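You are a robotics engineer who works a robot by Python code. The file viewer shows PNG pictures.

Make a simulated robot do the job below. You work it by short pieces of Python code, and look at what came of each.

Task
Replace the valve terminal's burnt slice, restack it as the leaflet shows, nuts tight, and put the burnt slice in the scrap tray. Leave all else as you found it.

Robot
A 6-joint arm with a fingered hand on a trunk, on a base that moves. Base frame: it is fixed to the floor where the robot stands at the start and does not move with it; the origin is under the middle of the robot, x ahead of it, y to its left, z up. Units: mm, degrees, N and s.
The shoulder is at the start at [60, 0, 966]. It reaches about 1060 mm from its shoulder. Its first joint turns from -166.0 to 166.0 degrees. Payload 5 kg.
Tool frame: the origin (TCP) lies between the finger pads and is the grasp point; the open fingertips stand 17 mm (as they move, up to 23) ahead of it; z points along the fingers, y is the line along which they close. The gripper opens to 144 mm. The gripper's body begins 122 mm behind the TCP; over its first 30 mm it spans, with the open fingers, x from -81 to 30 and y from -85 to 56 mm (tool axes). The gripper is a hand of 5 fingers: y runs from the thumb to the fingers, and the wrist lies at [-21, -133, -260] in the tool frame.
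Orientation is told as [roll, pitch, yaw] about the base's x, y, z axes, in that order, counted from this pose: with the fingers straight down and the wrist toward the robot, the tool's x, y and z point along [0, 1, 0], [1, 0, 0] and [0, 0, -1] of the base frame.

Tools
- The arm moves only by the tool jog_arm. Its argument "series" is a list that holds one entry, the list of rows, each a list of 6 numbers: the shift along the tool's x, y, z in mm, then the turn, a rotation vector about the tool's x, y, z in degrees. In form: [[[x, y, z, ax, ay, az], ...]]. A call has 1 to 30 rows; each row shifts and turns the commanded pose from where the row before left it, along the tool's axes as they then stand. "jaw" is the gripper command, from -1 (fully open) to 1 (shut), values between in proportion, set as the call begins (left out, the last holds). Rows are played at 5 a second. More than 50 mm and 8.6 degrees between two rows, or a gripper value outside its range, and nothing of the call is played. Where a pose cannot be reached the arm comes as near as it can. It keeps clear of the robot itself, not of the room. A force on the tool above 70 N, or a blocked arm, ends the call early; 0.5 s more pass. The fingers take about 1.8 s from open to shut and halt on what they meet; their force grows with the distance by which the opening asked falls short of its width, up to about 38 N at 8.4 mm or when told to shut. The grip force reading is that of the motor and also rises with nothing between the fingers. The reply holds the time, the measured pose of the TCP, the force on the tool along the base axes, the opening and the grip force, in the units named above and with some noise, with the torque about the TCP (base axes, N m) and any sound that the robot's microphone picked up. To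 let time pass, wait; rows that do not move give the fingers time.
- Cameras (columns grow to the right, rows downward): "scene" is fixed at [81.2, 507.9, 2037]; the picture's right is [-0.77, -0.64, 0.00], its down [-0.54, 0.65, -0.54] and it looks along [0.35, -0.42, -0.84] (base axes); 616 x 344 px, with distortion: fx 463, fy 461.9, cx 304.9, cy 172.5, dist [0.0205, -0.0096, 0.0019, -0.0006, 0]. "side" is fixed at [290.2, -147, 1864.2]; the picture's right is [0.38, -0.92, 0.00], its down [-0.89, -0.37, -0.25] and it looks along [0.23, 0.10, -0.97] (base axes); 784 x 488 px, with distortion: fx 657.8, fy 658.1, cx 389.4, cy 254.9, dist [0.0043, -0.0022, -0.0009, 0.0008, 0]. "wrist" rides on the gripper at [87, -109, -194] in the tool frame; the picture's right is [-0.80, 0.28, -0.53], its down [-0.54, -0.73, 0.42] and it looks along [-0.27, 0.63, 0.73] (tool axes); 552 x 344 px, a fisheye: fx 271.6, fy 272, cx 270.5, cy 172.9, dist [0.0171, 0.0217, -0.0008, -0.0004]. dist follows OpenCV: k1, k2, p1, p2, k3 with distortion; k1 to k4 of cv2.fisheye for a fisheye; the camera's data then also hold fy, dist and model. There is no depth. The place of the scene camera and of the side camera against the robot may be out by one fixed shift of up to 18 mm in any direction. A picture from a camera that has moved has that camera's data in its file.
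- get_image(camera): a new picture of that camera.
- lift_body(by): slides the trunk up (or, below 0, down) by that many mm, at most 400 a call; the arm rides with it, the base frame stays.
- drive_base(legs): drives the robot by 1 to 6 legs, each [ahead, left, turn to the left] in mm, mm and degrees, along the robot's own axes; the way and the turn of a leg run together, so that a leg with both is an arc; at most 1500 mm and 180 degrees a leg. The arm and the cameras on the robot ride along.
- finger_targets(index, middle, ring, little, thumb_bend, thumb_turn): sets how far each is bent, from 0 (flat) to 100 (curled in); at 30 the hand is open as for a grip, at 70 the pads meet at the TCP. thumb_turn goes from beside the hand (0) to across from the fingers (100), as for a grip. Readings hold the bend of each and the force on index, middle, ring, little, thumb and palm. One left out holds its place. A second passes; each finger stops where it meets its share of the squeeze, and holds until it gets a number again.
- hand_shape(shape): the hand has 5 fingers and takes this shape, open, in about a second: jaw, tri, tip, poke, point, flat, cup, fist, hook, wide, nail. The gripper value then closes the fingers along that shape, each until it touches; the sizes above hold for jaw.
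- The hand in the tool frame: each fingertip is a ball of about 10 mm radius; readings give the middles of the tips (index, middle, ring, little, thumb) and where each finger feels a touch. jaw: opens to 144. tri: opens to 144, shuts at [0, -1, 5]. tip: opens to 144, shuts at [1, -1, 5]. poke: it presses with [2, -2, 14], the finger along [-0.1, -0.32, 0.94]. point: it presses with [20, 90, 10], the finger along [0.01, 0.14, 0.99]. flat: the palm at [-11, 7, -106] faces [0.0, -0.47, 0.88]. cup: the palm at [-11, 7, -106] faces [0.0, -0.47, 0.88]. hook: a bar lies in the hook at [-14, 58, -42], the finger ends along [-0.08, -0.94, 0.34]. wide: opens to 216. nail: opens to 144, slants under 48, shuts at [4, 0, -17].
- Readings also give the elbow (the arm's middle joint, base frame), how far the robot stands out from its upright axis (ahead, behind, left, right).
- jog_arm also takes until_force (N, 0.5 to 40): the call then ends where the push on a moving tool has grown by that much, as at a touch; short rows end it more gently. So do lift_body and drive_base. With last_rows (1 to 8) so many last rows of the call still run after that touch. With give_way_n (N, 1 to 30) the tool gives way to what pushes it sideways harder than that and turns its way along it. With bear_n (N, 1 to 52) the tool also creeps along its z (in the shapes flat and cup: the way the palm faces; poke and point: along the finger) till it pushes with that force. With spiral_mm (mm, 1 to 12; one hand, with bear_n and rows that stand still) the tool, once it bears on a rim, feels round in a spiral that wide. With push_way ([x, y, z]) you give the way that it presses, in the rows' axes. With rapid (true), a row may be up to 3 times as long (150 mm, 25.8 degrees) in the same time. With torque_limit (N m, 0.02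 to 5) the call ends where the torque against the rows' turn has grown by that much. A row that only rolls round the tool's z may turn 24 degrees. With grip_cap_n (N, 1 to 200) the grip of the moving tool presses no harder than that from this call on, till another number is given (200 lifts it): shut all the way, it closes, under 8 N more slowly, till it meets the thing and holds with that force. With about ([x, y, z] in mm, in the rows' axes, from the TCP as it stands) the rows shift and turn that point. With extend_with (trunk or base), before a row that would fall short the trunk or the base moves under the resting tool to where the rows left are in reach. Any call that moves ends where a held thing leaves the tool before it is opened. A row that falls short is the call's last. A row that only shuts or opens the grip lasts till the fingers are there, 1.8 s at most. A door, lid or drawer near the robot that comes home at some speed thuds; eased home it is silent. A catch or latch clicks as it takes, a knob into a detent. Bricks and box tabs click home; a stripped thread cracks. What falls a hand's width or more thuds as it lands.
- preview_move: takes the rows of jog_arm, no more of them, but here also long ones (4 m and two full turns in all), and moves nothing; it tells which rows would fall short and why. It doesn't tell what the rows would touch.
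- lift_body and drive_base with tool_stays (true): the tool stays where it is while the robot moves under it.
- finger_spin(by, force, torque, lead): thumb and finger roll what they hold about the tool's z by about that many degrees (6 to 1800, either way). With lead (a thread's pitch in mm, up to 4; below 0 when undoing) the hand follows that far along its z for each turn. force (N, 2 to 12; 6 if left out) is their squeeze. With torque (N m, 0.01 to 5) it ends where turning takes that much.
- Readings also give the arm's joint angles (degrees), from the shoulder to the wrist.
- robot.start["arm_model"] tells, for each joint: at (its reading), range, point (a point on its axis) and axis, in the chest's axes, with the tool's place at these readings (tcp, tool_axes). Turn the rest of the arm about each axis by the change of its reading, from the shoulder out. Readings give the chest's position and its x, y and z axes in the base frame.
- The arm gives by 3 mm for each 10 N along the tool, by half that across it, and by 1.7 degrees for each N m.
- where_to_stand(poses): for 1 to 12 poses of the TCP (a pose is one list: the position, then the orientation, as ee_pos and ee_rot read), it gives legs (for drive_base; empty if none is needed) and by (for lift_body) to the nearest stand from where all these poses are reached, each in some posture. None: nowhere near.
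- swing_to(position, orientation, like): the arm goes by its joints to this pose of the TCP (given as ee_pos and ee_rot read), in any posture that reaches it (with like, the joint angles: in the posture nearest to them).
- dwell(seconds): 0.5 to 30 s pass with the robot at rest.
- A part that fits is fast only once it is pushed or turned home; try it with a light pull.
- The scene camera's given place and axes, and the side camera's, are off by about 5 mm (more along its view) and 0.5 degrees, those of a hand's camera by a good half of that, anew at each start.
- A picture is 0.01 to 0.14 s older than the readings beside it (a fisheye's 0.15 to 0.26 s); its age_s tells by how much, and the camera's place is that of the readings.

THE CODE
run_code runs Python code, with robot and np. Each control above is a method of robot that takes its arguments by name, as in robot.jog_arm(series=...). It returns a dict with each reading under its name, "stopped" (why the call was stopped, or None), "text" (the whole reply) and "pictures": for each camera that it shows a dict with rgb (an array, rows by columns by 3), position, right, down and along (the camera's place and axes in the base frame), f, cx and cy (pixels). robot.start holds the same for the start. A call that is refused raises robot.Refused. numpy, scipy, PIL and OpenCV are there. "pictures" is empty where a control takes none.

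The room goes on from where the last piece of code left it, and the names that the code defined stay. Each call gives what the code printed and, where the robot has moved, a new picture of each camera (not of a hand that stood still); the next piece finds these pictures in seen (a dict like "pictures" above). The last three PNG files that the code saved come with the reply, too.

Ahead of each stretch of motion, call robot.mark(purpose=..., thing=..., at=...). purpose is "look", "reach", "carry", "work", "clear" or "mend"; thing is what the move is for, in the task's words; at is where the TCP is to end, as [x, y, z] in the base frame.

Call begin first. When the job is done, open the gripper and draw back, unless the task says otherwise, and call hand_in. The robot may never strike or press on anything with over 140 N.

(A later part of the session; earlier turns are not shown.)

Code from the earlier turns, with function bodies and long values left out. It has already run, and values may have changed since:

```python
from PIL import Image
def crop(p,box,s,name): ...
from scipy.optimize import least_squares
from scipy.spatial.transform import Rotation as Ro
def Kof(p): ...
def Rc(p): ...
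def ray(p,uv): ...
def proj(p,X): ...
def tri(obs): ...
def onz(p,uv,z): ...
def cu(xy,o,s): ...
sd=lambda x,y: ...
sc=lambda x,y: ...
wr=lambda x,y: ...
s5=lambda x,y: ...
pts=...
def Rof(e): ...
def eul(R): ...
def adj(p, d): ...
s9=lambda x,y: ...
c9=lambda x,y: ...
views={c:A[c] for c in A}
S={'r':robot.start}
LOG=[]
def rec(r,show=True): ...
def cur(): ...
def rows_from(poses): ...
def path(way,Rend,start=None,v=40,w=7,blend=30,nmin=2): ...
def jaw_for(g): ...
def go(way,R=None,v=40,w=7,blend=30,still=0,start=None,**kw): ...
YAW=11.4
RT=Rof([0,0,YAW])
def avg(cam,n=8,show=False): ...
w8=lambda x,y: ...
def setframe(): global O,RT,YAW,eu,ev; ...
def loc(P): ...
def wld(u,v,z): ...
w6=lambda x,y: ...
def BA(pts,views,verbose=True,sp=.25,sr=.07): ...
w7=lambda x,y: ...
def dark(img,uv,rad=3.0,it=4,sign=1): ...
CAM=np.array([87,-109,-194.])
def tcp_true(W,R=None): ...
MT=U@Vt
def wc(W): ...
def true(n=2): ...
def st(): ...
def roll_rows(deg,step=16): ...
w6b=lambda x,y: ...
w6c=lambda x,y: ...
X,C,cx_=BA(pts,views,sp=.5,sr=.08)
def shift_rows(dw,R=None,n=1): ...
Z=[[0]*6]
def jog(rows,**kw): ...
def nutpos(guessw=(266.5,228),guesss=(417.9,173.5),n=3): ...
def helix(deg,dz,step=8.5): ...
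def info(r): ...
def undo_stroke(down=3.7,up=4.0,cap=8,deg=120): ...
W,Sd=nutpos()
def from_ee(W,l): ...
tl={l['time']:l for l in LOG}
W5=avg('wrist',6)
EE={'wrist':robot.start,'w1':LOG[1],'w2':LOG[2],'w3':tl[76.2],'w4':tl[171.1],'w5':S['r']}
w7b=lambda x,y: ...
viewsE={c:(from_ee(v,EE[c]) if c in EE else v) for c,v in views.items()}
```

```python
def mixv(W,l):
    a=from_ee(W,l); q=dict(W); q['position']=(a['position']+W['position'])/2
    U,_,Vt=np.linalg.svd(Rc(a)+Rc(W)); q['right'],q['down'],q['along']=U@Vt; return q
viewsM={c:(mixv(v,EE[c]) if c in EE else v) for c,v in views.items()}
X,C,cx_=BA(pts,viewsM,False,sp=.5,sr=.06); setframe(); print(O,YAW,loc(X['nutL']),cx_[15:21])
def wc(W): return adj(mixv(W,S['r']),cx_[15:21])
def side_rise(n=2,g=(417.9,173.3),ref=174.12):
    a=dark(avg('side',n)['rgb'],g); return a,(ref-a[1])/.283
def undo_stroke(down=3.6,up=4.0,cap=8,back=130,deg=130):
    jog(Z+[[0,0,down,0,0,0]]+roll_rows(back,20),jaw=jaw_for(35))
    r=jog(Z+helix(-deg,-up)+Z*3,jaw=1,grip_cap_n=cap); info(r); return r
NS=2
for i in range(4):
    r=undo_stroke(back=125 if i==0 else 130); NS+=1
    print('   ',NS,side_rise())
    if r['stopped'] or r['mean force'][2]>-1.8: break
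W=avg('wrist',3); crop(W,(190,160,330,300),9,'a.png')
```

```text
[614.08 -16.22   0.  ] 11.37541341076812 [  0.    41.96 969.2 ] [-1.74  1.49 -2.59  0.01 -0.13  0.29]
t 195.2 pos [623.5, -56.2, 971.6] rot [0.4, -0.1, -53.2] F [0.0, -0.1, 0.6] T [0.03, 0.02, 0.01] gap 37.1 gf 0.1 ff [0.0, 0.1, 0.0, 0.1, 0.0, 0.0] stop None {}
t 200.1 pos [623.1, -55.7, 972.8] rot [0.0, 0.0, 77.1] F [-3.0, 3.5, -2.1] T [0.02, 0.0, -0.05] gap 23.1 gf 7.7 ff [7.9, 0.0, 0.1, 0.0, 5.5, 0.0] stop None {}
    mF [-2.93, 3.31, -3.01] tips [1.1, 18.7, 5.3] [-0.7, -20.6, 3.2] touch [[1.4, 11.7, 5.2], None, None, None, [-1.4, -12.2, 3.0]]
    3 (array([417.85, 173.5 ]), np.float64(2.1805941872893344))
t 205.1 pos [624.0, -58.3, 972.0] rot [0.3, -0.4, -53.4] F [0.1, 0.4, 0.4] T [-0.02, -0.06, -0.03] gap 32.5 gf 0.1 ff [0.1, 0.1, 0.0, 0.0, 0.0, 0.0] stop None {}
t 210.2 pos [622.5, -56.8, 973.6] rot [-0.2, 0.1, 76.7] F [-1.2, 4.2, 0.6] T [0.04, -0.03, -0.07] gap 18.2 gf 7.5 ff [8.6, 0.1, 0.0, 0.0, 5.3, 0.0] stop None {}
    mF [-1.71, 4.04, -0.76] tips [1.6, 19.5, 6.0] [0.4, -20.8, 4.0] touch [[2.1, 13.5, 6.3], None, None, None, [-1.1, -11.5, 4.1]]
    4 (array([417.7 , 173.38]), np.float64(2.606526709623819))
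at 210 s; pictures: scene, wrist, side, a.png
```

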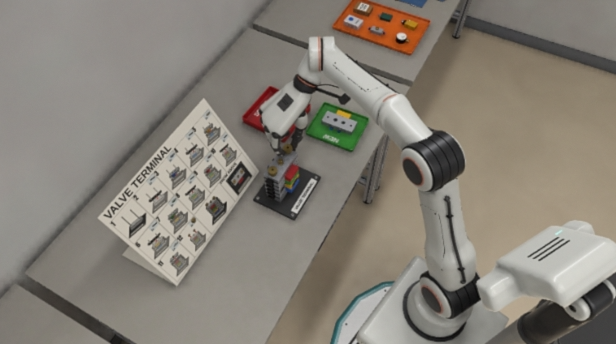

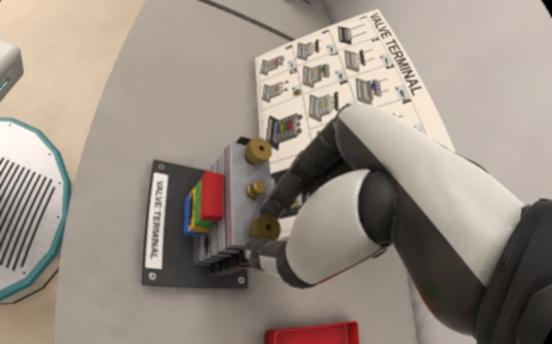

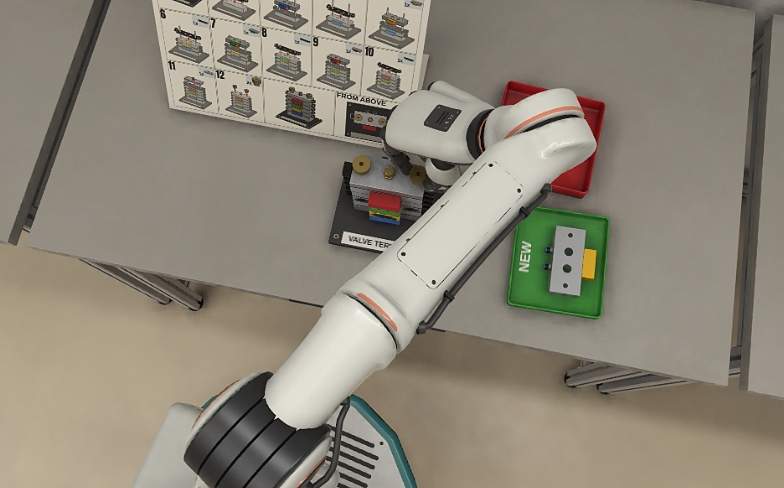

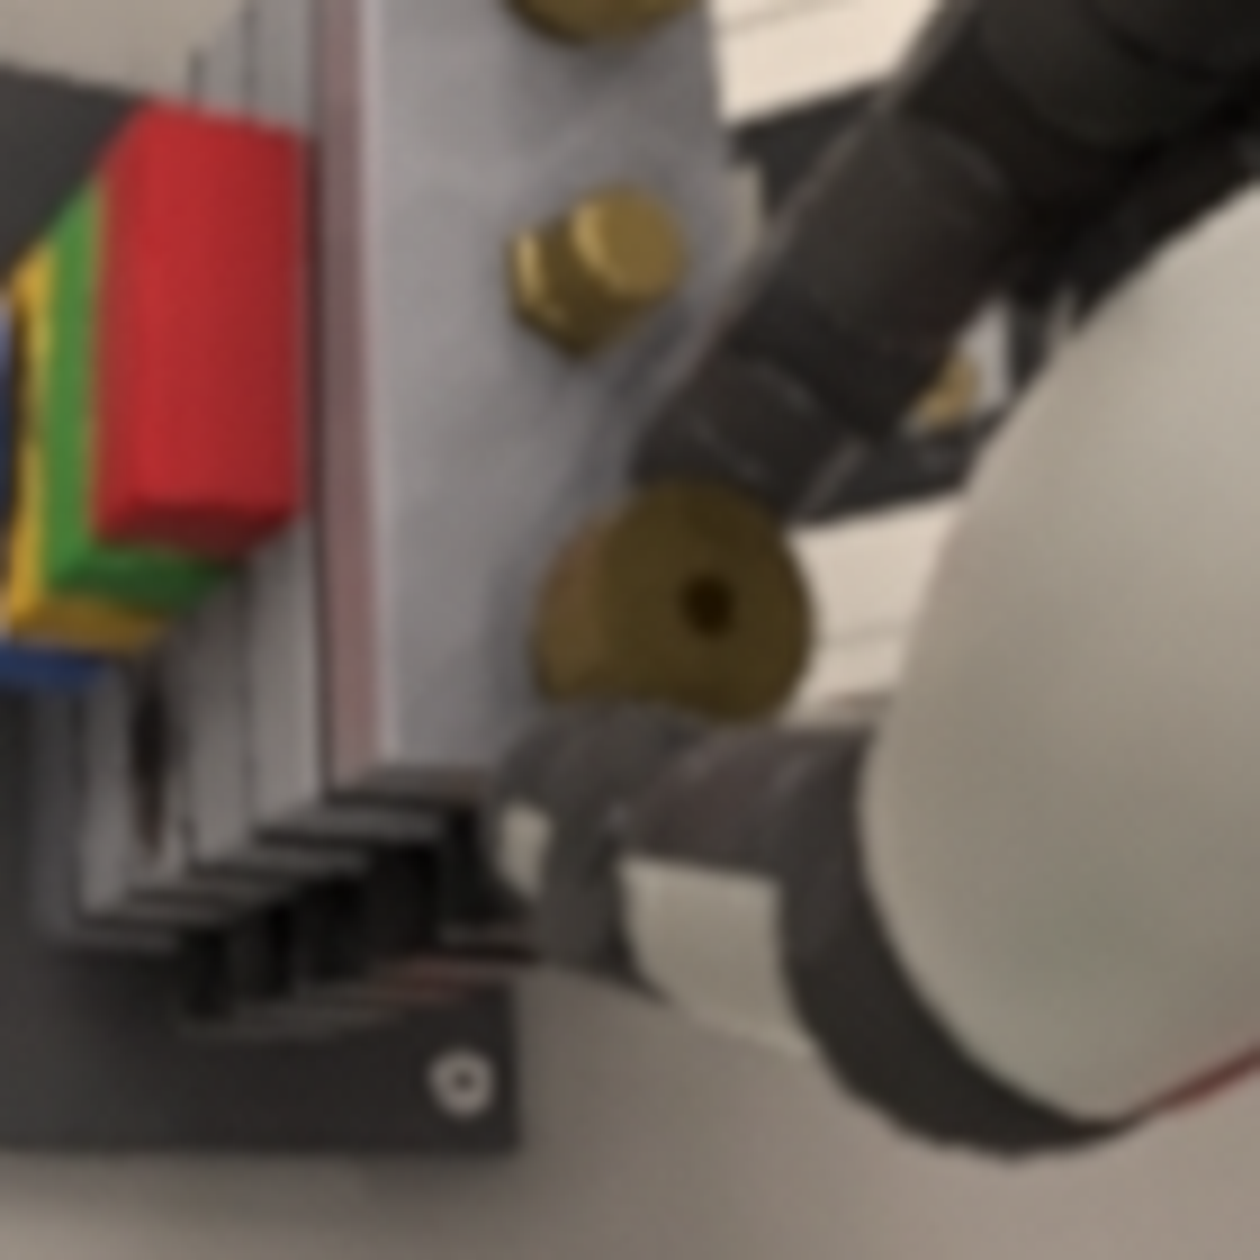

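```python
r=jog([[0,0,-1.5,0,0,0]]*2+Z*3); info(r); print(side_rise())
```

```text
t 211.4 pos [624.2, -57.4, 973.9] rot [-0.2, 0.1, 76.9] F [-2.3, 3.7, -7.5] T [0.02, -0.04, -0.03] gap 17.5 gf 7.7 ff [7.8, 0.0, 0.0, 0.0, 5.4, 0.0] stop None {}
    mF [-1.92, 4.42, -6.08] tips [1.6, 19.5, 6.0] [0.4, -20.8, 4.0] touch [[2.5, 13.2, 5.6], None, None, None, [-1.2, -12.1, 3.6]]
(array([417.78, 173.41]), np.float64(2.5143553548648776))
at 211 s; pictures: scene, wrist, side
```

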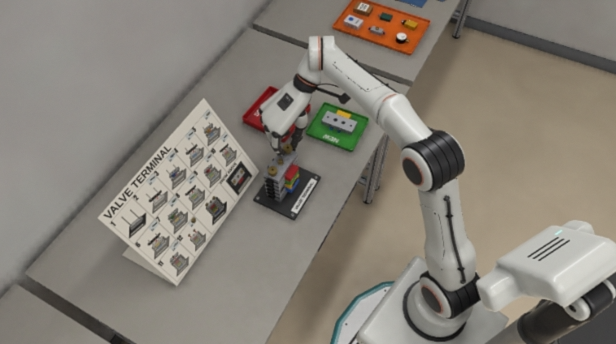

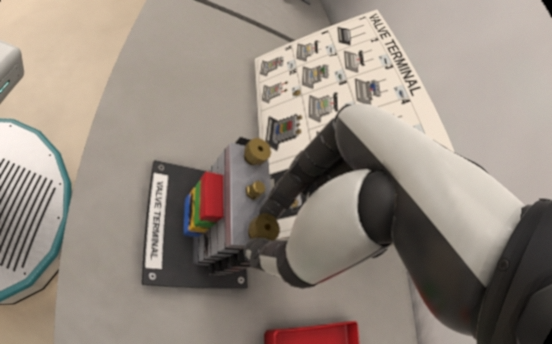

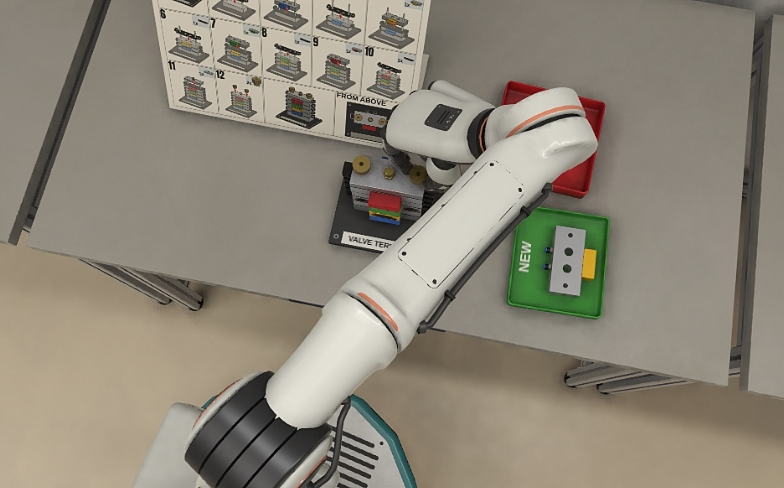

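```python
last=2.5
for i in range(6):
    r=undo_stroke(down=6.7 if i==0 else 5.2,up=5.5); NS+=1
    a,h=side_rise(g=(417.9,174.12-.283*last)); print('   ',NS,a,h)
    jump=h-last; last=h
    if r['stopped'] or r['mean force'][2]>-1.5 or jump>1.3: break
W=avg('wrist',3); crop(W,(190,160,330,300),9,'a.png')
```

```text
t 216.2 pos [624.0, -58.3, 971.0] rot [0.2, -0.2, -53.4] F [-0.6, -0.2, -0.6] T [0.03, 0.02, 0.02] gap 36.7 gf 0.0 ff [0.1, 0.1, 0.1, 0.1, 0.1, 0.0] stop None {}
t 221.6 pos [624.5, -56.1, 973.0] rot [0.0, -0.1, 76.7] F [-0.8, 3.8, -4.3] T [0.03, -0.02, -0.05] gap 21.1 gf 8.1 ff [7.4, 0.0, 0.1, 0.1, 5.3, 0.0] stop None {}
    mF [-2.05, 3.47, -4.42] tips [1.3, 19.5, 6.3] [0.4, -22.2, 3.6] touch [[3.3, 12.0, 5.8], None, None, None, [-0.8, -13.9, 4.0]]
    5 [417.81 173.32] 2.814272232616694
t 226.2 pos [625.1, -58.0, 970.2] rot [0.5, -0.4, -53.3] F [-0.4, 0.3, 1.7] T [0.01, 0.08, -0.02] gap 34.8 gf 0.1 ff [0.0, 0.0, 0.1, 0.0, 0.1, 0.0] stop None {}
t 231.4 pos [623.1, -57.1, 972.4] rot [-0.1, -0.2, 76.7] F [-2.9, 3.8, -4.0] T [0.05, 0.01, -0.02] gap 19.4 gf 7.9 ff [7.9, 0.0, 0.0, 0.0, 5.4, 0.0] stop None {}
    mF [-2.14, 3.09, -4.31] tips [1.6, 18.0, 6.4] [-0.3, -19.6, 2.4] touch [[1.9, 12.0, 5.3], None, None, None, [-1.2, -12.1, 2.9]]
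    6 [417.9 173.2] 3.2476855923124326
t 236.2 pos [624.8, -56.0, 970.5] rot [0.2, -0.1, -53.4] F [-0.4, -0.1, -0.1] T [-0.01, -0.02, 0.05] gap 35.9 gf 0.1 ff [0.0, 0.0, 0.0, 0.1, 0.0, 0.0] stop None {}
t 241.4 pos [624.0, -58.6, 975.1] rot [-0.1, 0.0, 76.6] F [-1.1, 3.3, -0.6] T [0.05, 0.02, -0.01] gap 16.3 gf 8.5 ff [8.2, 0.0, 0.1, 0.1, 5.2, 0.0] stop None {}
    mF [-1.01, 3.18, -0.6] tips [0.8, 16.0, 4.5] [1.5, -18.5, 3.8] touch [[1.6, 11.6, 5.6], None, None, None, [1.2, -13.1, 4.2]]
    7 [419.29 171.22] 10.242453083441749
at 241 s; pictures: scene, wrist, side, a.png
```

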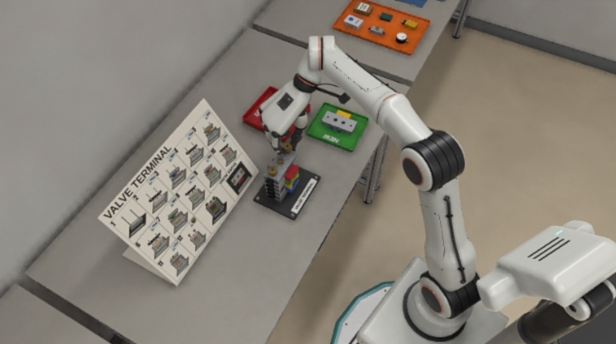

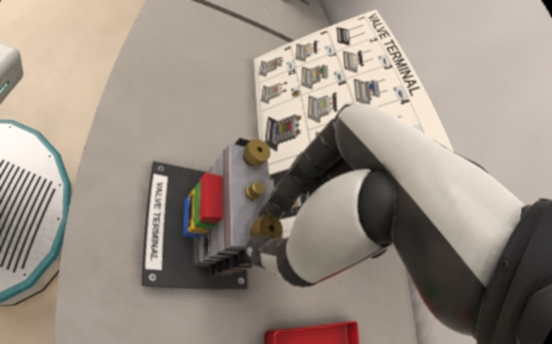

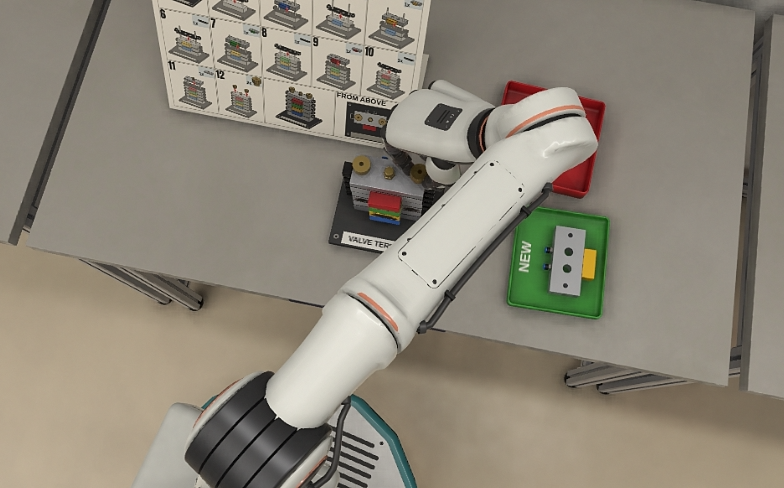

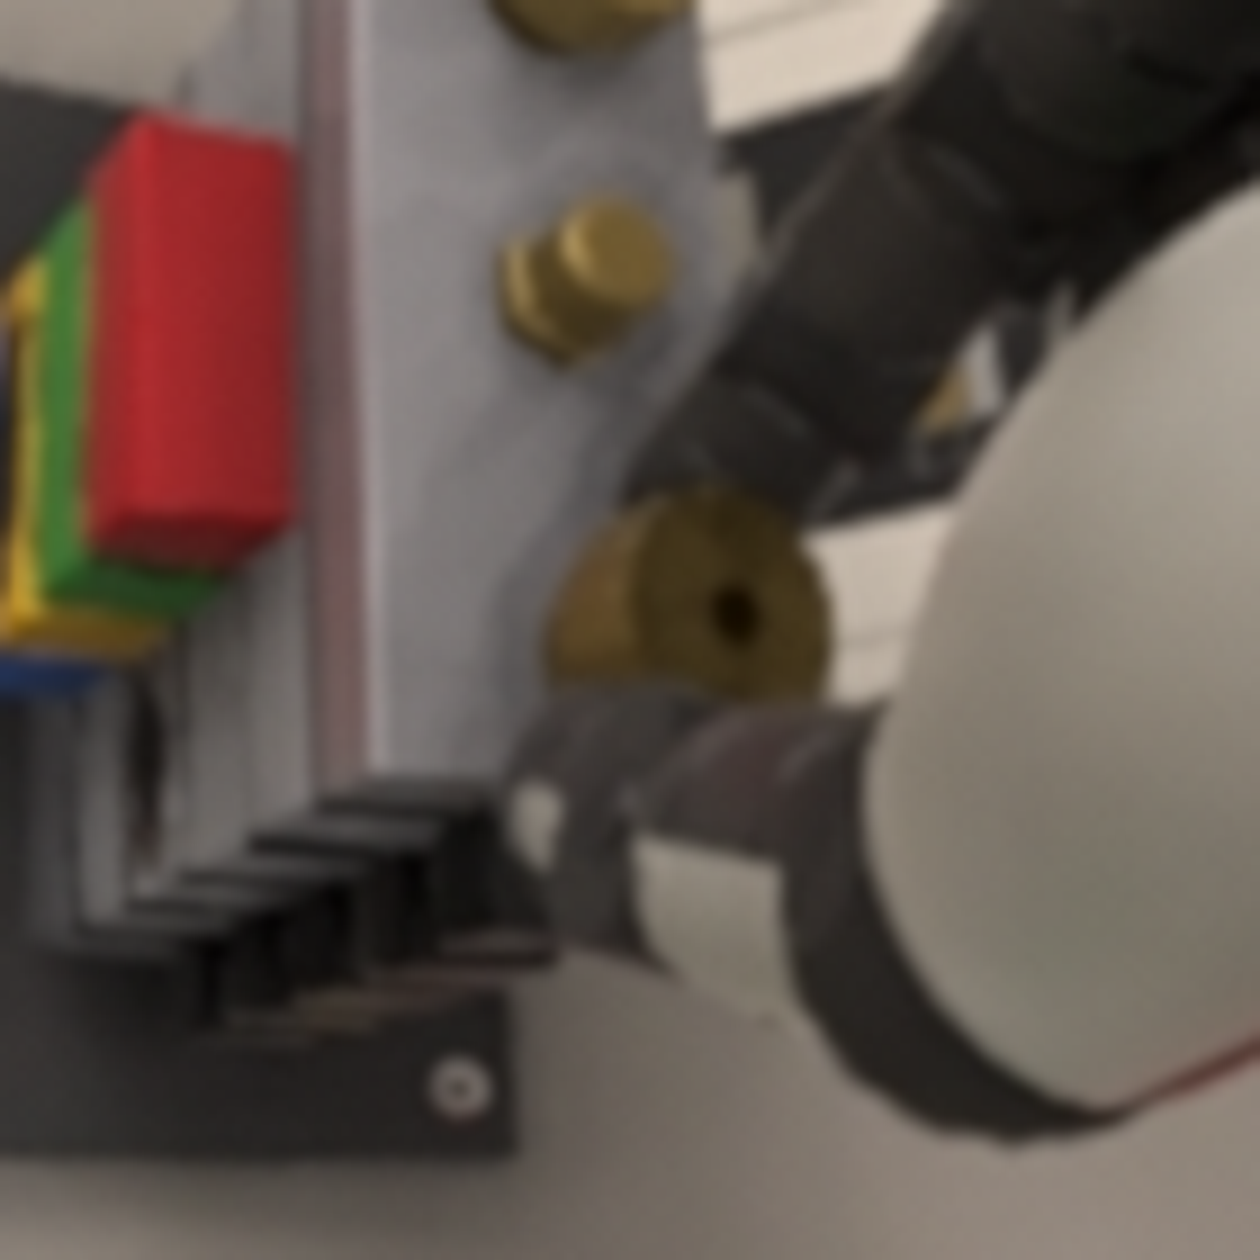

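```python
robot.mark(purpose='carry',thing='right nut',at=wld(-60,-155,845).round().tolist())
r=jog([[0,0,-3,0,0,0],[0,0,-6,0,0,0],[0,0,-9,0,0,0],[0,0,-7,0,0,0]]+Z*2); info(r)
W=avg('wrist',5); Sd=avg('side',5); Sc=avg('scene',5)
crop(W,(200,170,320,290),10,'a.png'); crop(Sd,(370,130,460,210),14,'b.png'); crop(Sc,(260,120,320,190),16,'c.png')
```

```text
t 242.9 pos [624.0, -58.3, 999.6] rot [-0.1, 0.1, 76.6] F [-0.4, 0.1, -0.2] T [-0.01, 0.01, 0.0] gap 16.4 gf 8.1 ff [6.3, 0.0, 0.1, 0.0, 6.4, 0.0] stop None {}
    mF [-0.26, 0.06, -0.17] tips [0.8, 16.0, 4.5] [-1.1, -18.6, 4.0] touch [[1.3, 11.7, 5.3], None, None, None, [-0.4, -12.8, 4.2]]
at 243 s; pictures: scene, wrist, side, a.png, b.png, c.png
```

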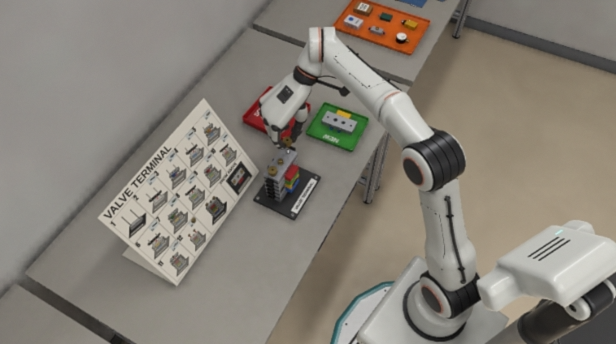

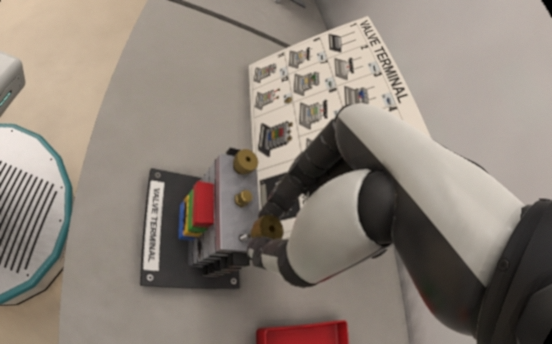

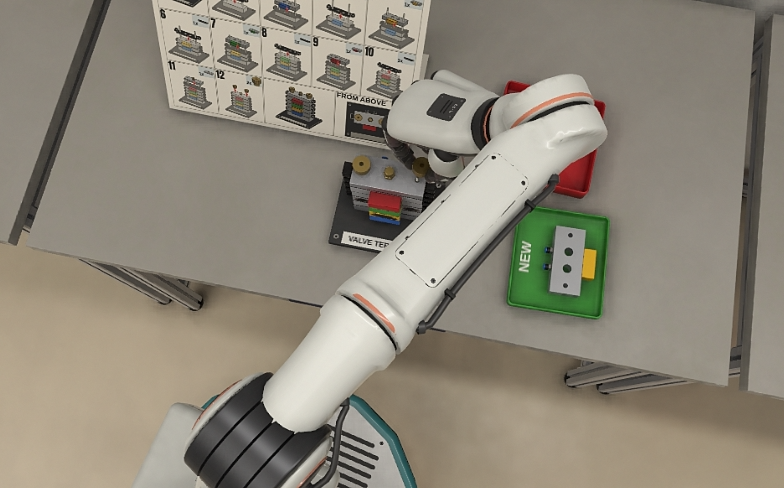

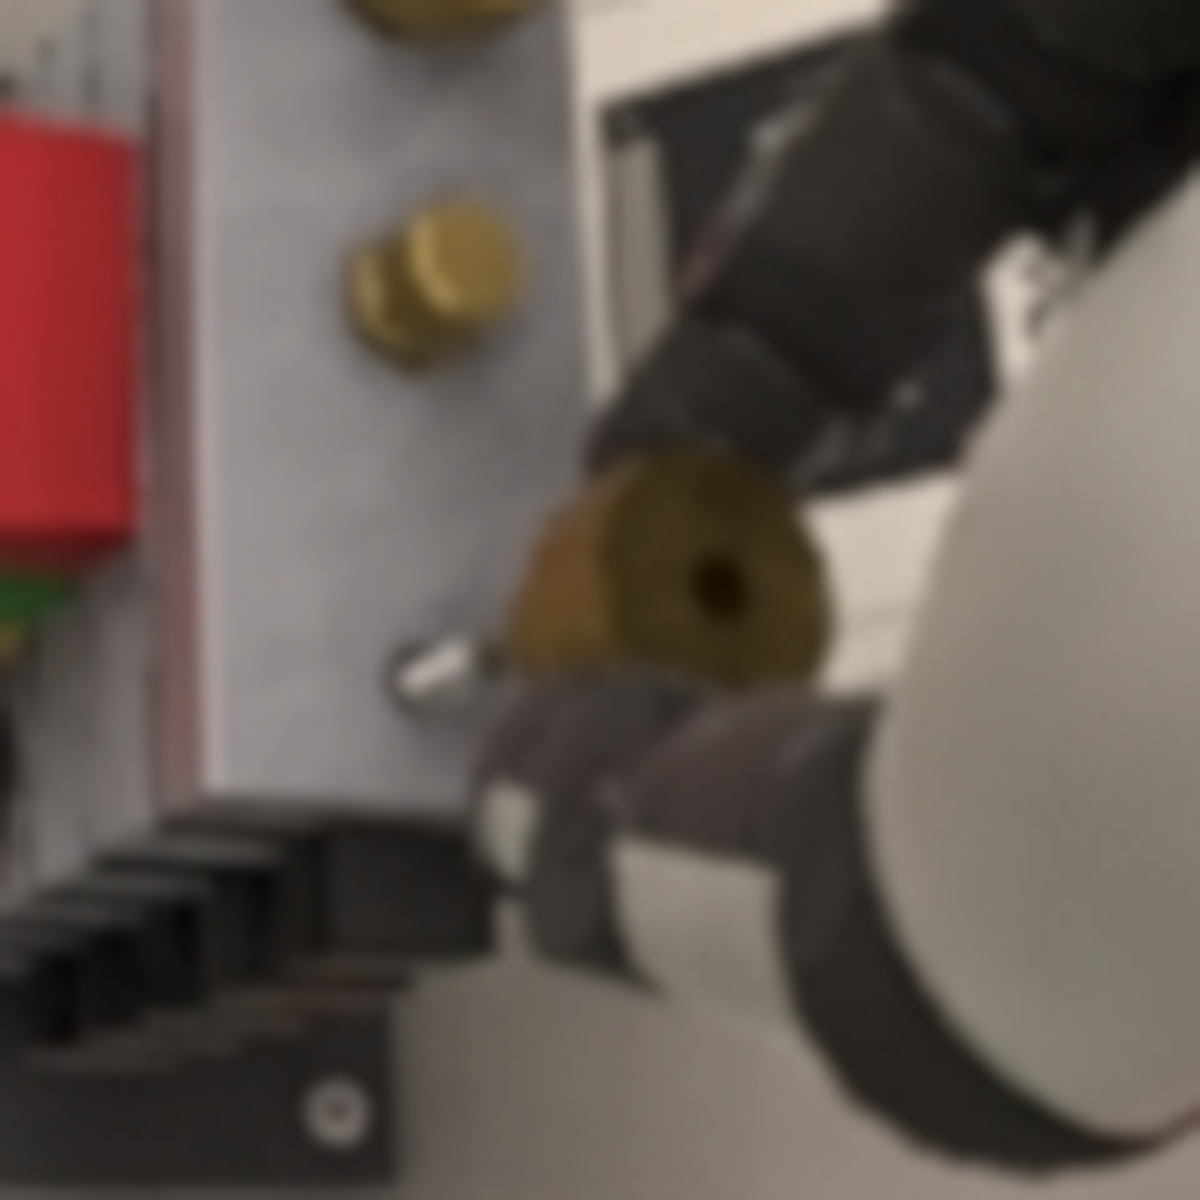

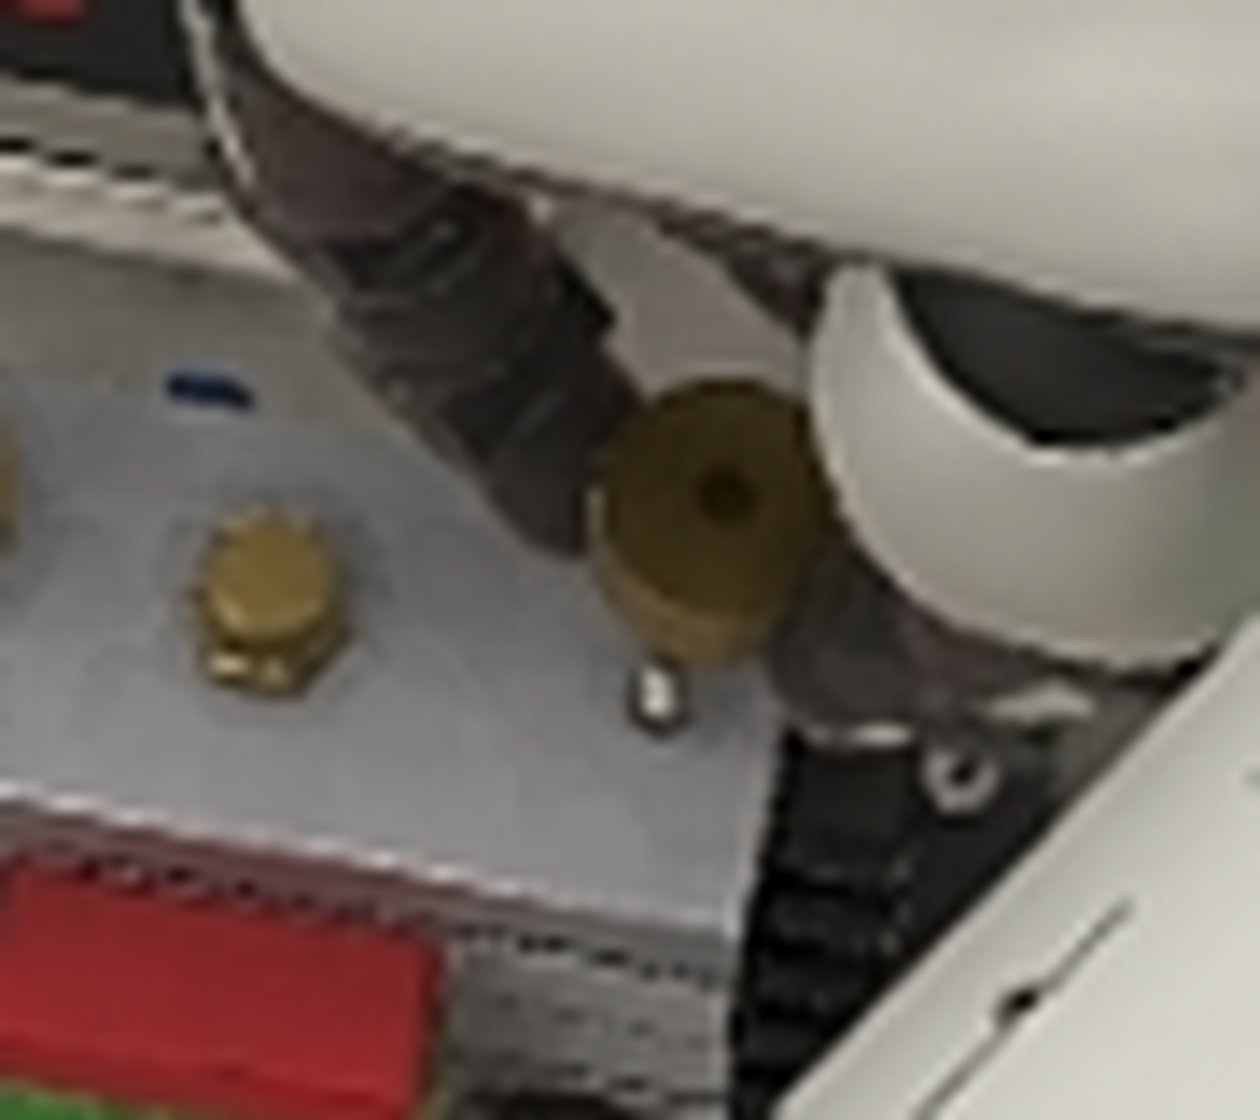

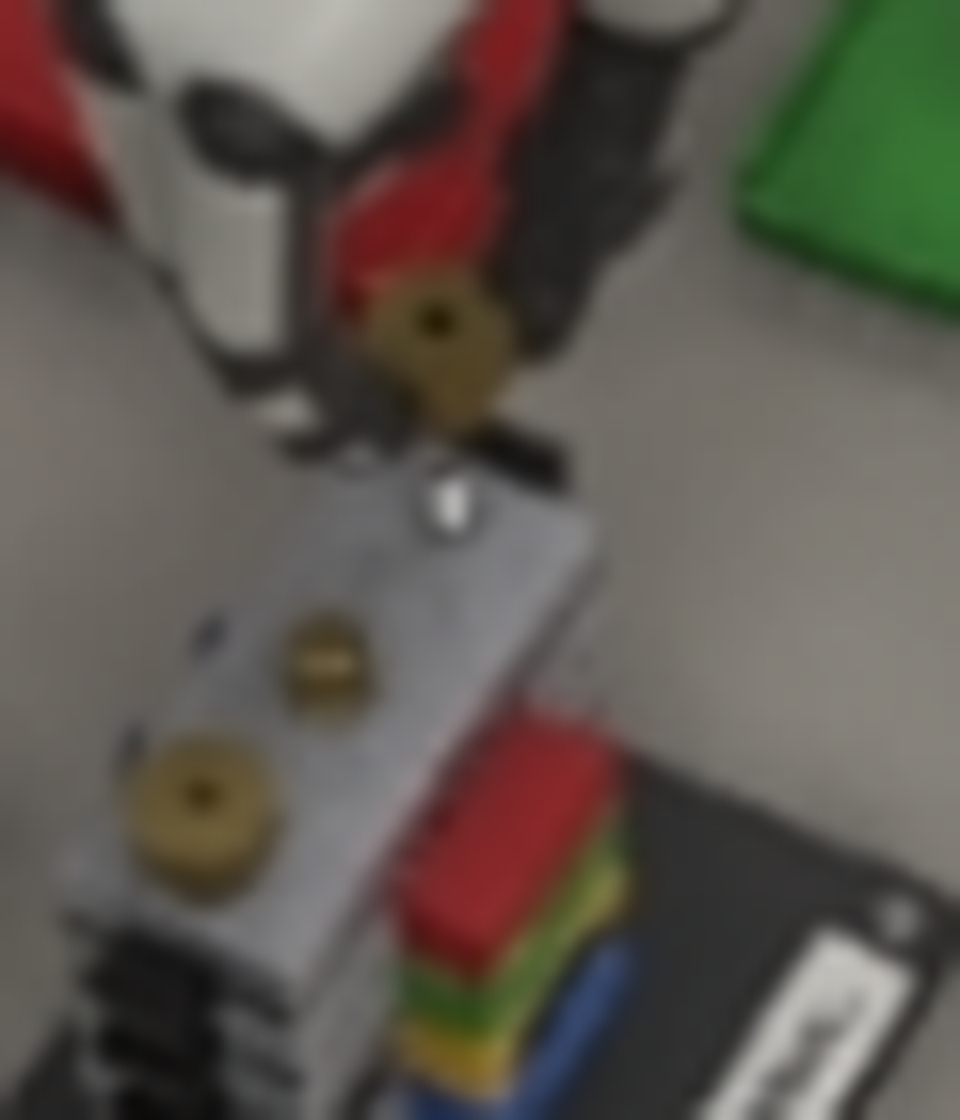

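```python
from PIL import ImageDraw
def toolcam(W):
    q=dict(W); q['position']=CAM.copy(); q['right'],q['down'],q['along']=MT; return adj(q,cx_[15:21])
def overlay(img,cam,lines,box,s,name,col=(0,255,255)):
    im=Image.fromarray(img['rgb'] if isinstance(img,dict) else img).crop(box); im=im.resize((int(im.width*s),int(im.height*s)),Image.LANCZOS); d=ImageDraw.Draw(im)
    for L in lines:
        c=col
        if isinstance(L,tuple): L,c=L
        u=(proj(cam,L)+.5-box[:2])*s; d.line([tuple(a) for a in u],fill=c,width=1)
    im.save(name); return im
def circ(c,r,R=np.eye(3),n=48):
    t=np.linspace(0,2*np.pi,n); return np.array(c)+np.c_[r*np.cos(t),r*np.sin(t),0*t]@R.T
TC=toolcam(W)
w10=lambda x,y:cu((x,y),(200,170),10)
rim=[w10(*a) for a in [(690,446),(760,462),(808,520),(830,600),(824,670),(612,510),(605,580),(625,655)]]
low=[w10(*a) for a in [(560,525),(525,580),(510,635),(520,672)]]
def f(x):
    R=Ro.from_rotvec(np.radians([x[3],x[4],0])).as_matrix(); c=x[:3]
    e=list((proj(TC,c)[0]-w10(719,586))*2)
    u=proj(TC,circ(c,x[5],R,600)); e+=[np.min(np.linalg.norm(u-a,axis=1)) for a in rim]
    u=proj(TC,circ(c+R[:,2]*x[6],x[5],R,600)); e+=[np.min(np.linalg.norm(u-a,axis=1)) for a in low]
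    pc=c+R[:,2]*(4.7-c[2]); e+=[(pc[1]+.5)/1,(pc[0]-.3)/1,(x[5]-13)/.5,(x[6]-13)/1.5,x[3]/4]
    return e
s=least_squares(f,[-1,0,-2,0,12,13,13],diff_step=1e-2,x_scale=1); print(s.x,s.cost)
x=s.x; R=Ro.from_rotvec(np.radians([x[3],x[4],0])).as_matrix()
overlay(W,TC,[circ(x[:3],x[5],R),circ(x[:3]+R[:,2]*x[6],x[5],R),circ(x[:3]+R[:,2]*22,8,R)],(200,170,320,290),10,'a.png')
# rod tip
o,d=ray(wc(W),w10(485,657)); 
for z in (955,958,961,964): print(loc(o+d*(z-o[2])/d[2]))
```

```text
[-0.56 -0.59 -3.1   1.39  2.68 12.67 13.77] 3.066317784666963
[  2.36 -39.33 955.  ]
[  0.74 -40.2  958.  ]
[ -0.88 -41.07 961.  ]
[ -2.51 -41.95 964.  ]
at 243 s; pictures: a.png
```

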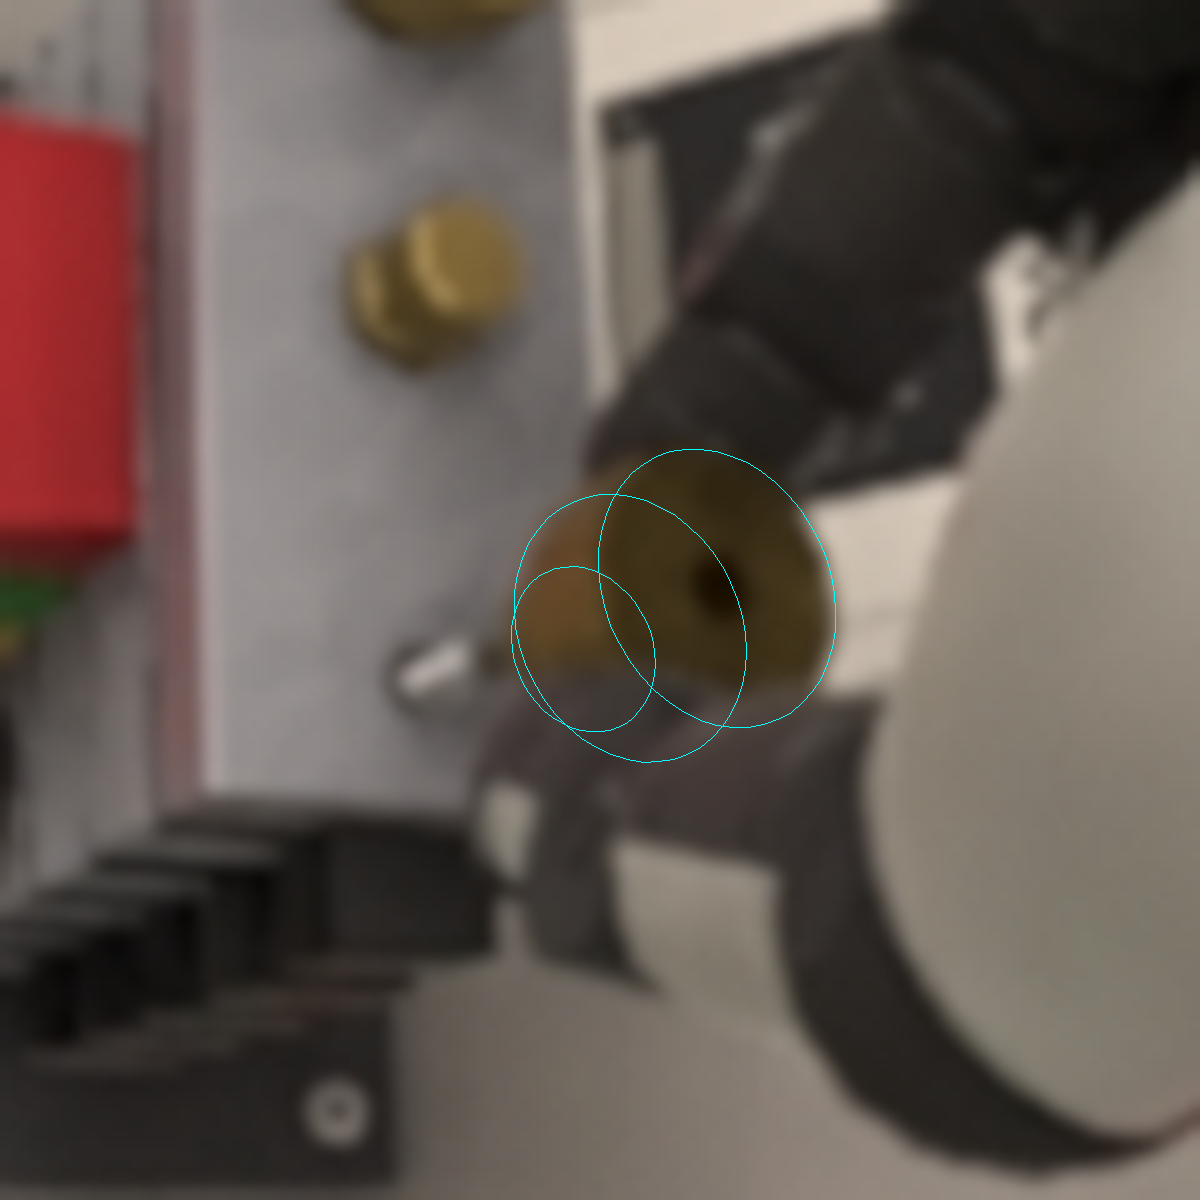

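```python
r=go([wld(-45,-145,1000),wld(-50,-150,847)],RT,v=35,w=8,blend=70)
r=jog([[0,0,2,0,0,0]]*9,until_force=2.0); info(r); print(loc(r['ee_pos']))
W=avg('wrist',3); crop(W,(200,170,320,290),10,'a.png')
```

```text
t 245.8 pos [594.3, -174.0, 847.0] rot [0.0, 0.0, 11.5] F [-1.1, -0.1, 0.2] T [0.0, -0.01, -0.01] gap 16.4 gf 8.3 ff [6.3, 0.0, 0.0, 0.0, 6.2, 0.0] stop None {}
t 247.7 pos [593.5, -173.9, 838.3] rot [0.0, 0.0, 11.6] F [-0.9, -0.1, -1.2] T [0.04, -0.02, 0.0] gap 16.5 gf 7.6 ff [6.8, 0.0, 0.1, 0.0, 6.7, 0.0] stop stopped in row 7: the force on the tool changed by as much as was asked; the commanded pose now lies on the row's line, as far along as the tool got {}
    mF None tips [0.8, 14.6, 5.1] [-0.1, -18.6, 3.7] touch [[1.1, 10.7, 6.5], None, None, None, [0.9, -12.8, 4.3]]
[ -51.28 -150.52  838.3 ]
at 248 s; pictures: scene, wrist, side, a.png
```

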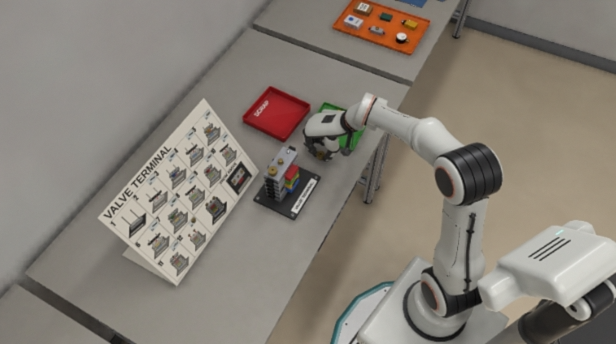

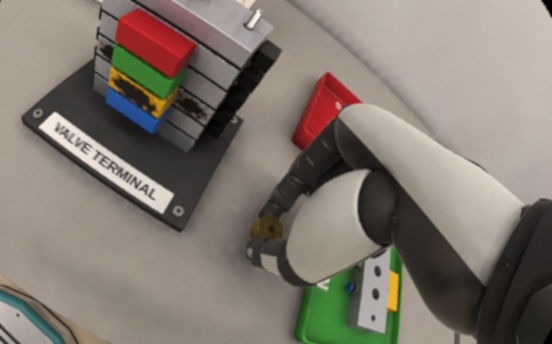

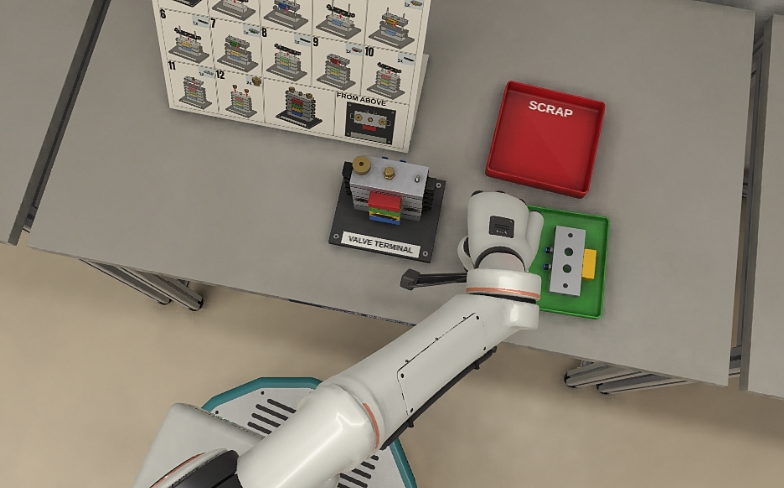

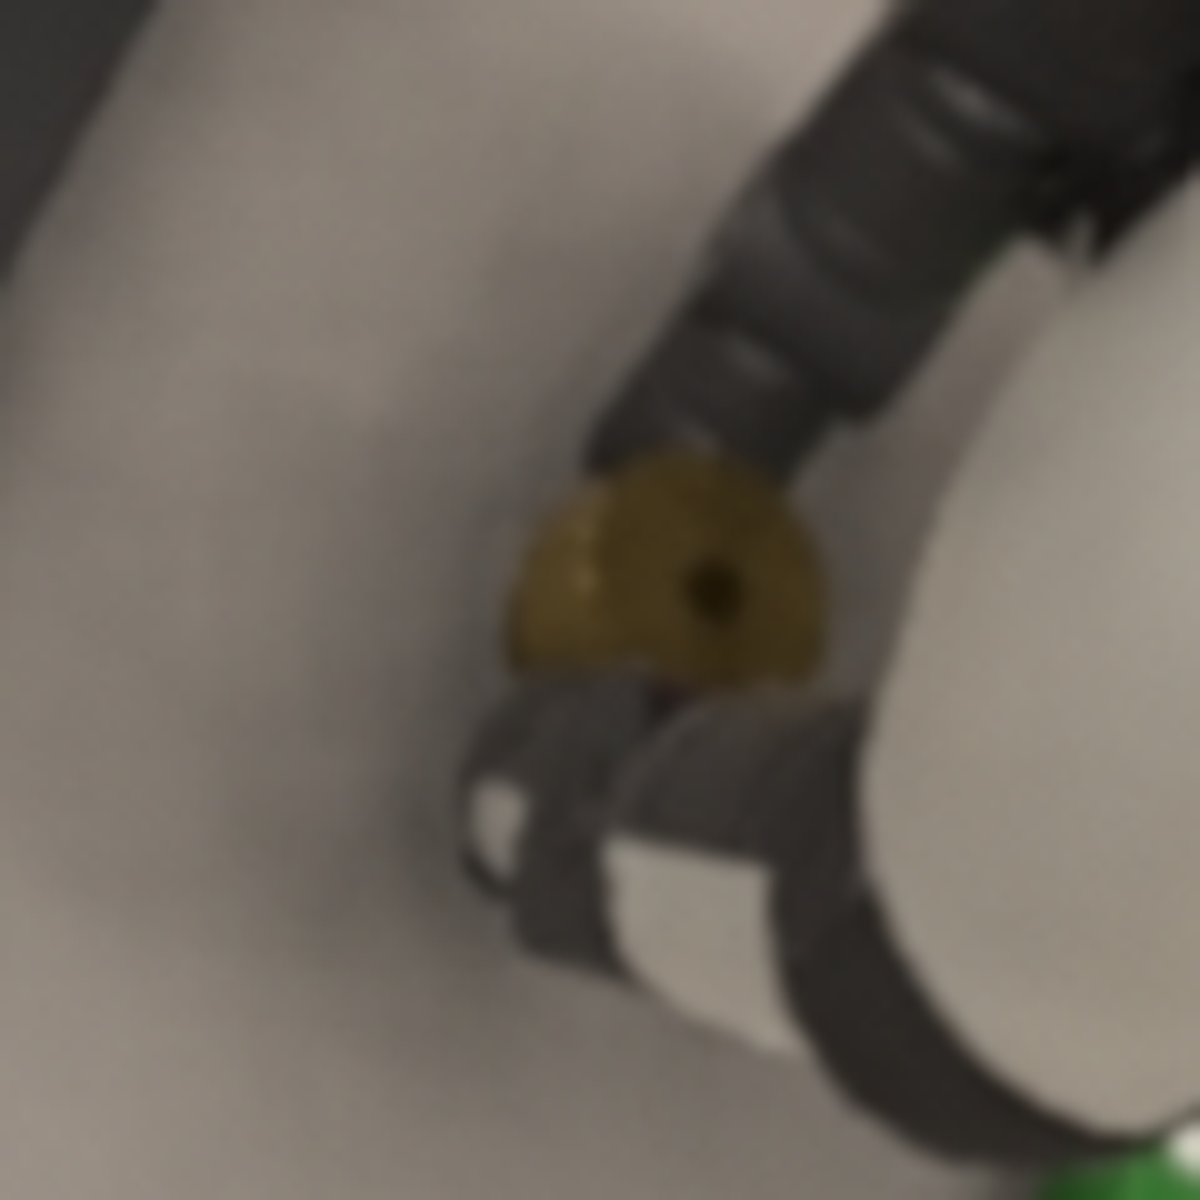

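```python
robot.mark(purpose='clear',thing='right nut',at=wld(-50,-150,900).round().tolist())
r=jog(Z*3,jaw=jaw_for(40)); info(r)
W6=avg('wrist',8); L6=S['r']
crop(W6,(80,0,300,170),7,'a.png'); crop(W6,(200,170,320,290),8,'b.png'); crop(W6,(10,90,260,240),6,'c.png')
```

```text
t 249.4 pos [593.6, -174.0, 838.5] rot [0.0, 0.0, 11.6] F [0.2, -0.1, 0.1] T [0.02, 0.0, 0.03] gap 42.8 gf 0.1 ff [0.0, 0.1, 0.0, 0.0, 0.0, 0.0] stop None {}
    mF [-0.22, -0.19, -0.2] tips [-0.4, 29.7, 4.5] [0.4, -31.1, 4.0] touch None
at 249 s; pictures: scene, wrist, side, a.png, b.png, c.png
```

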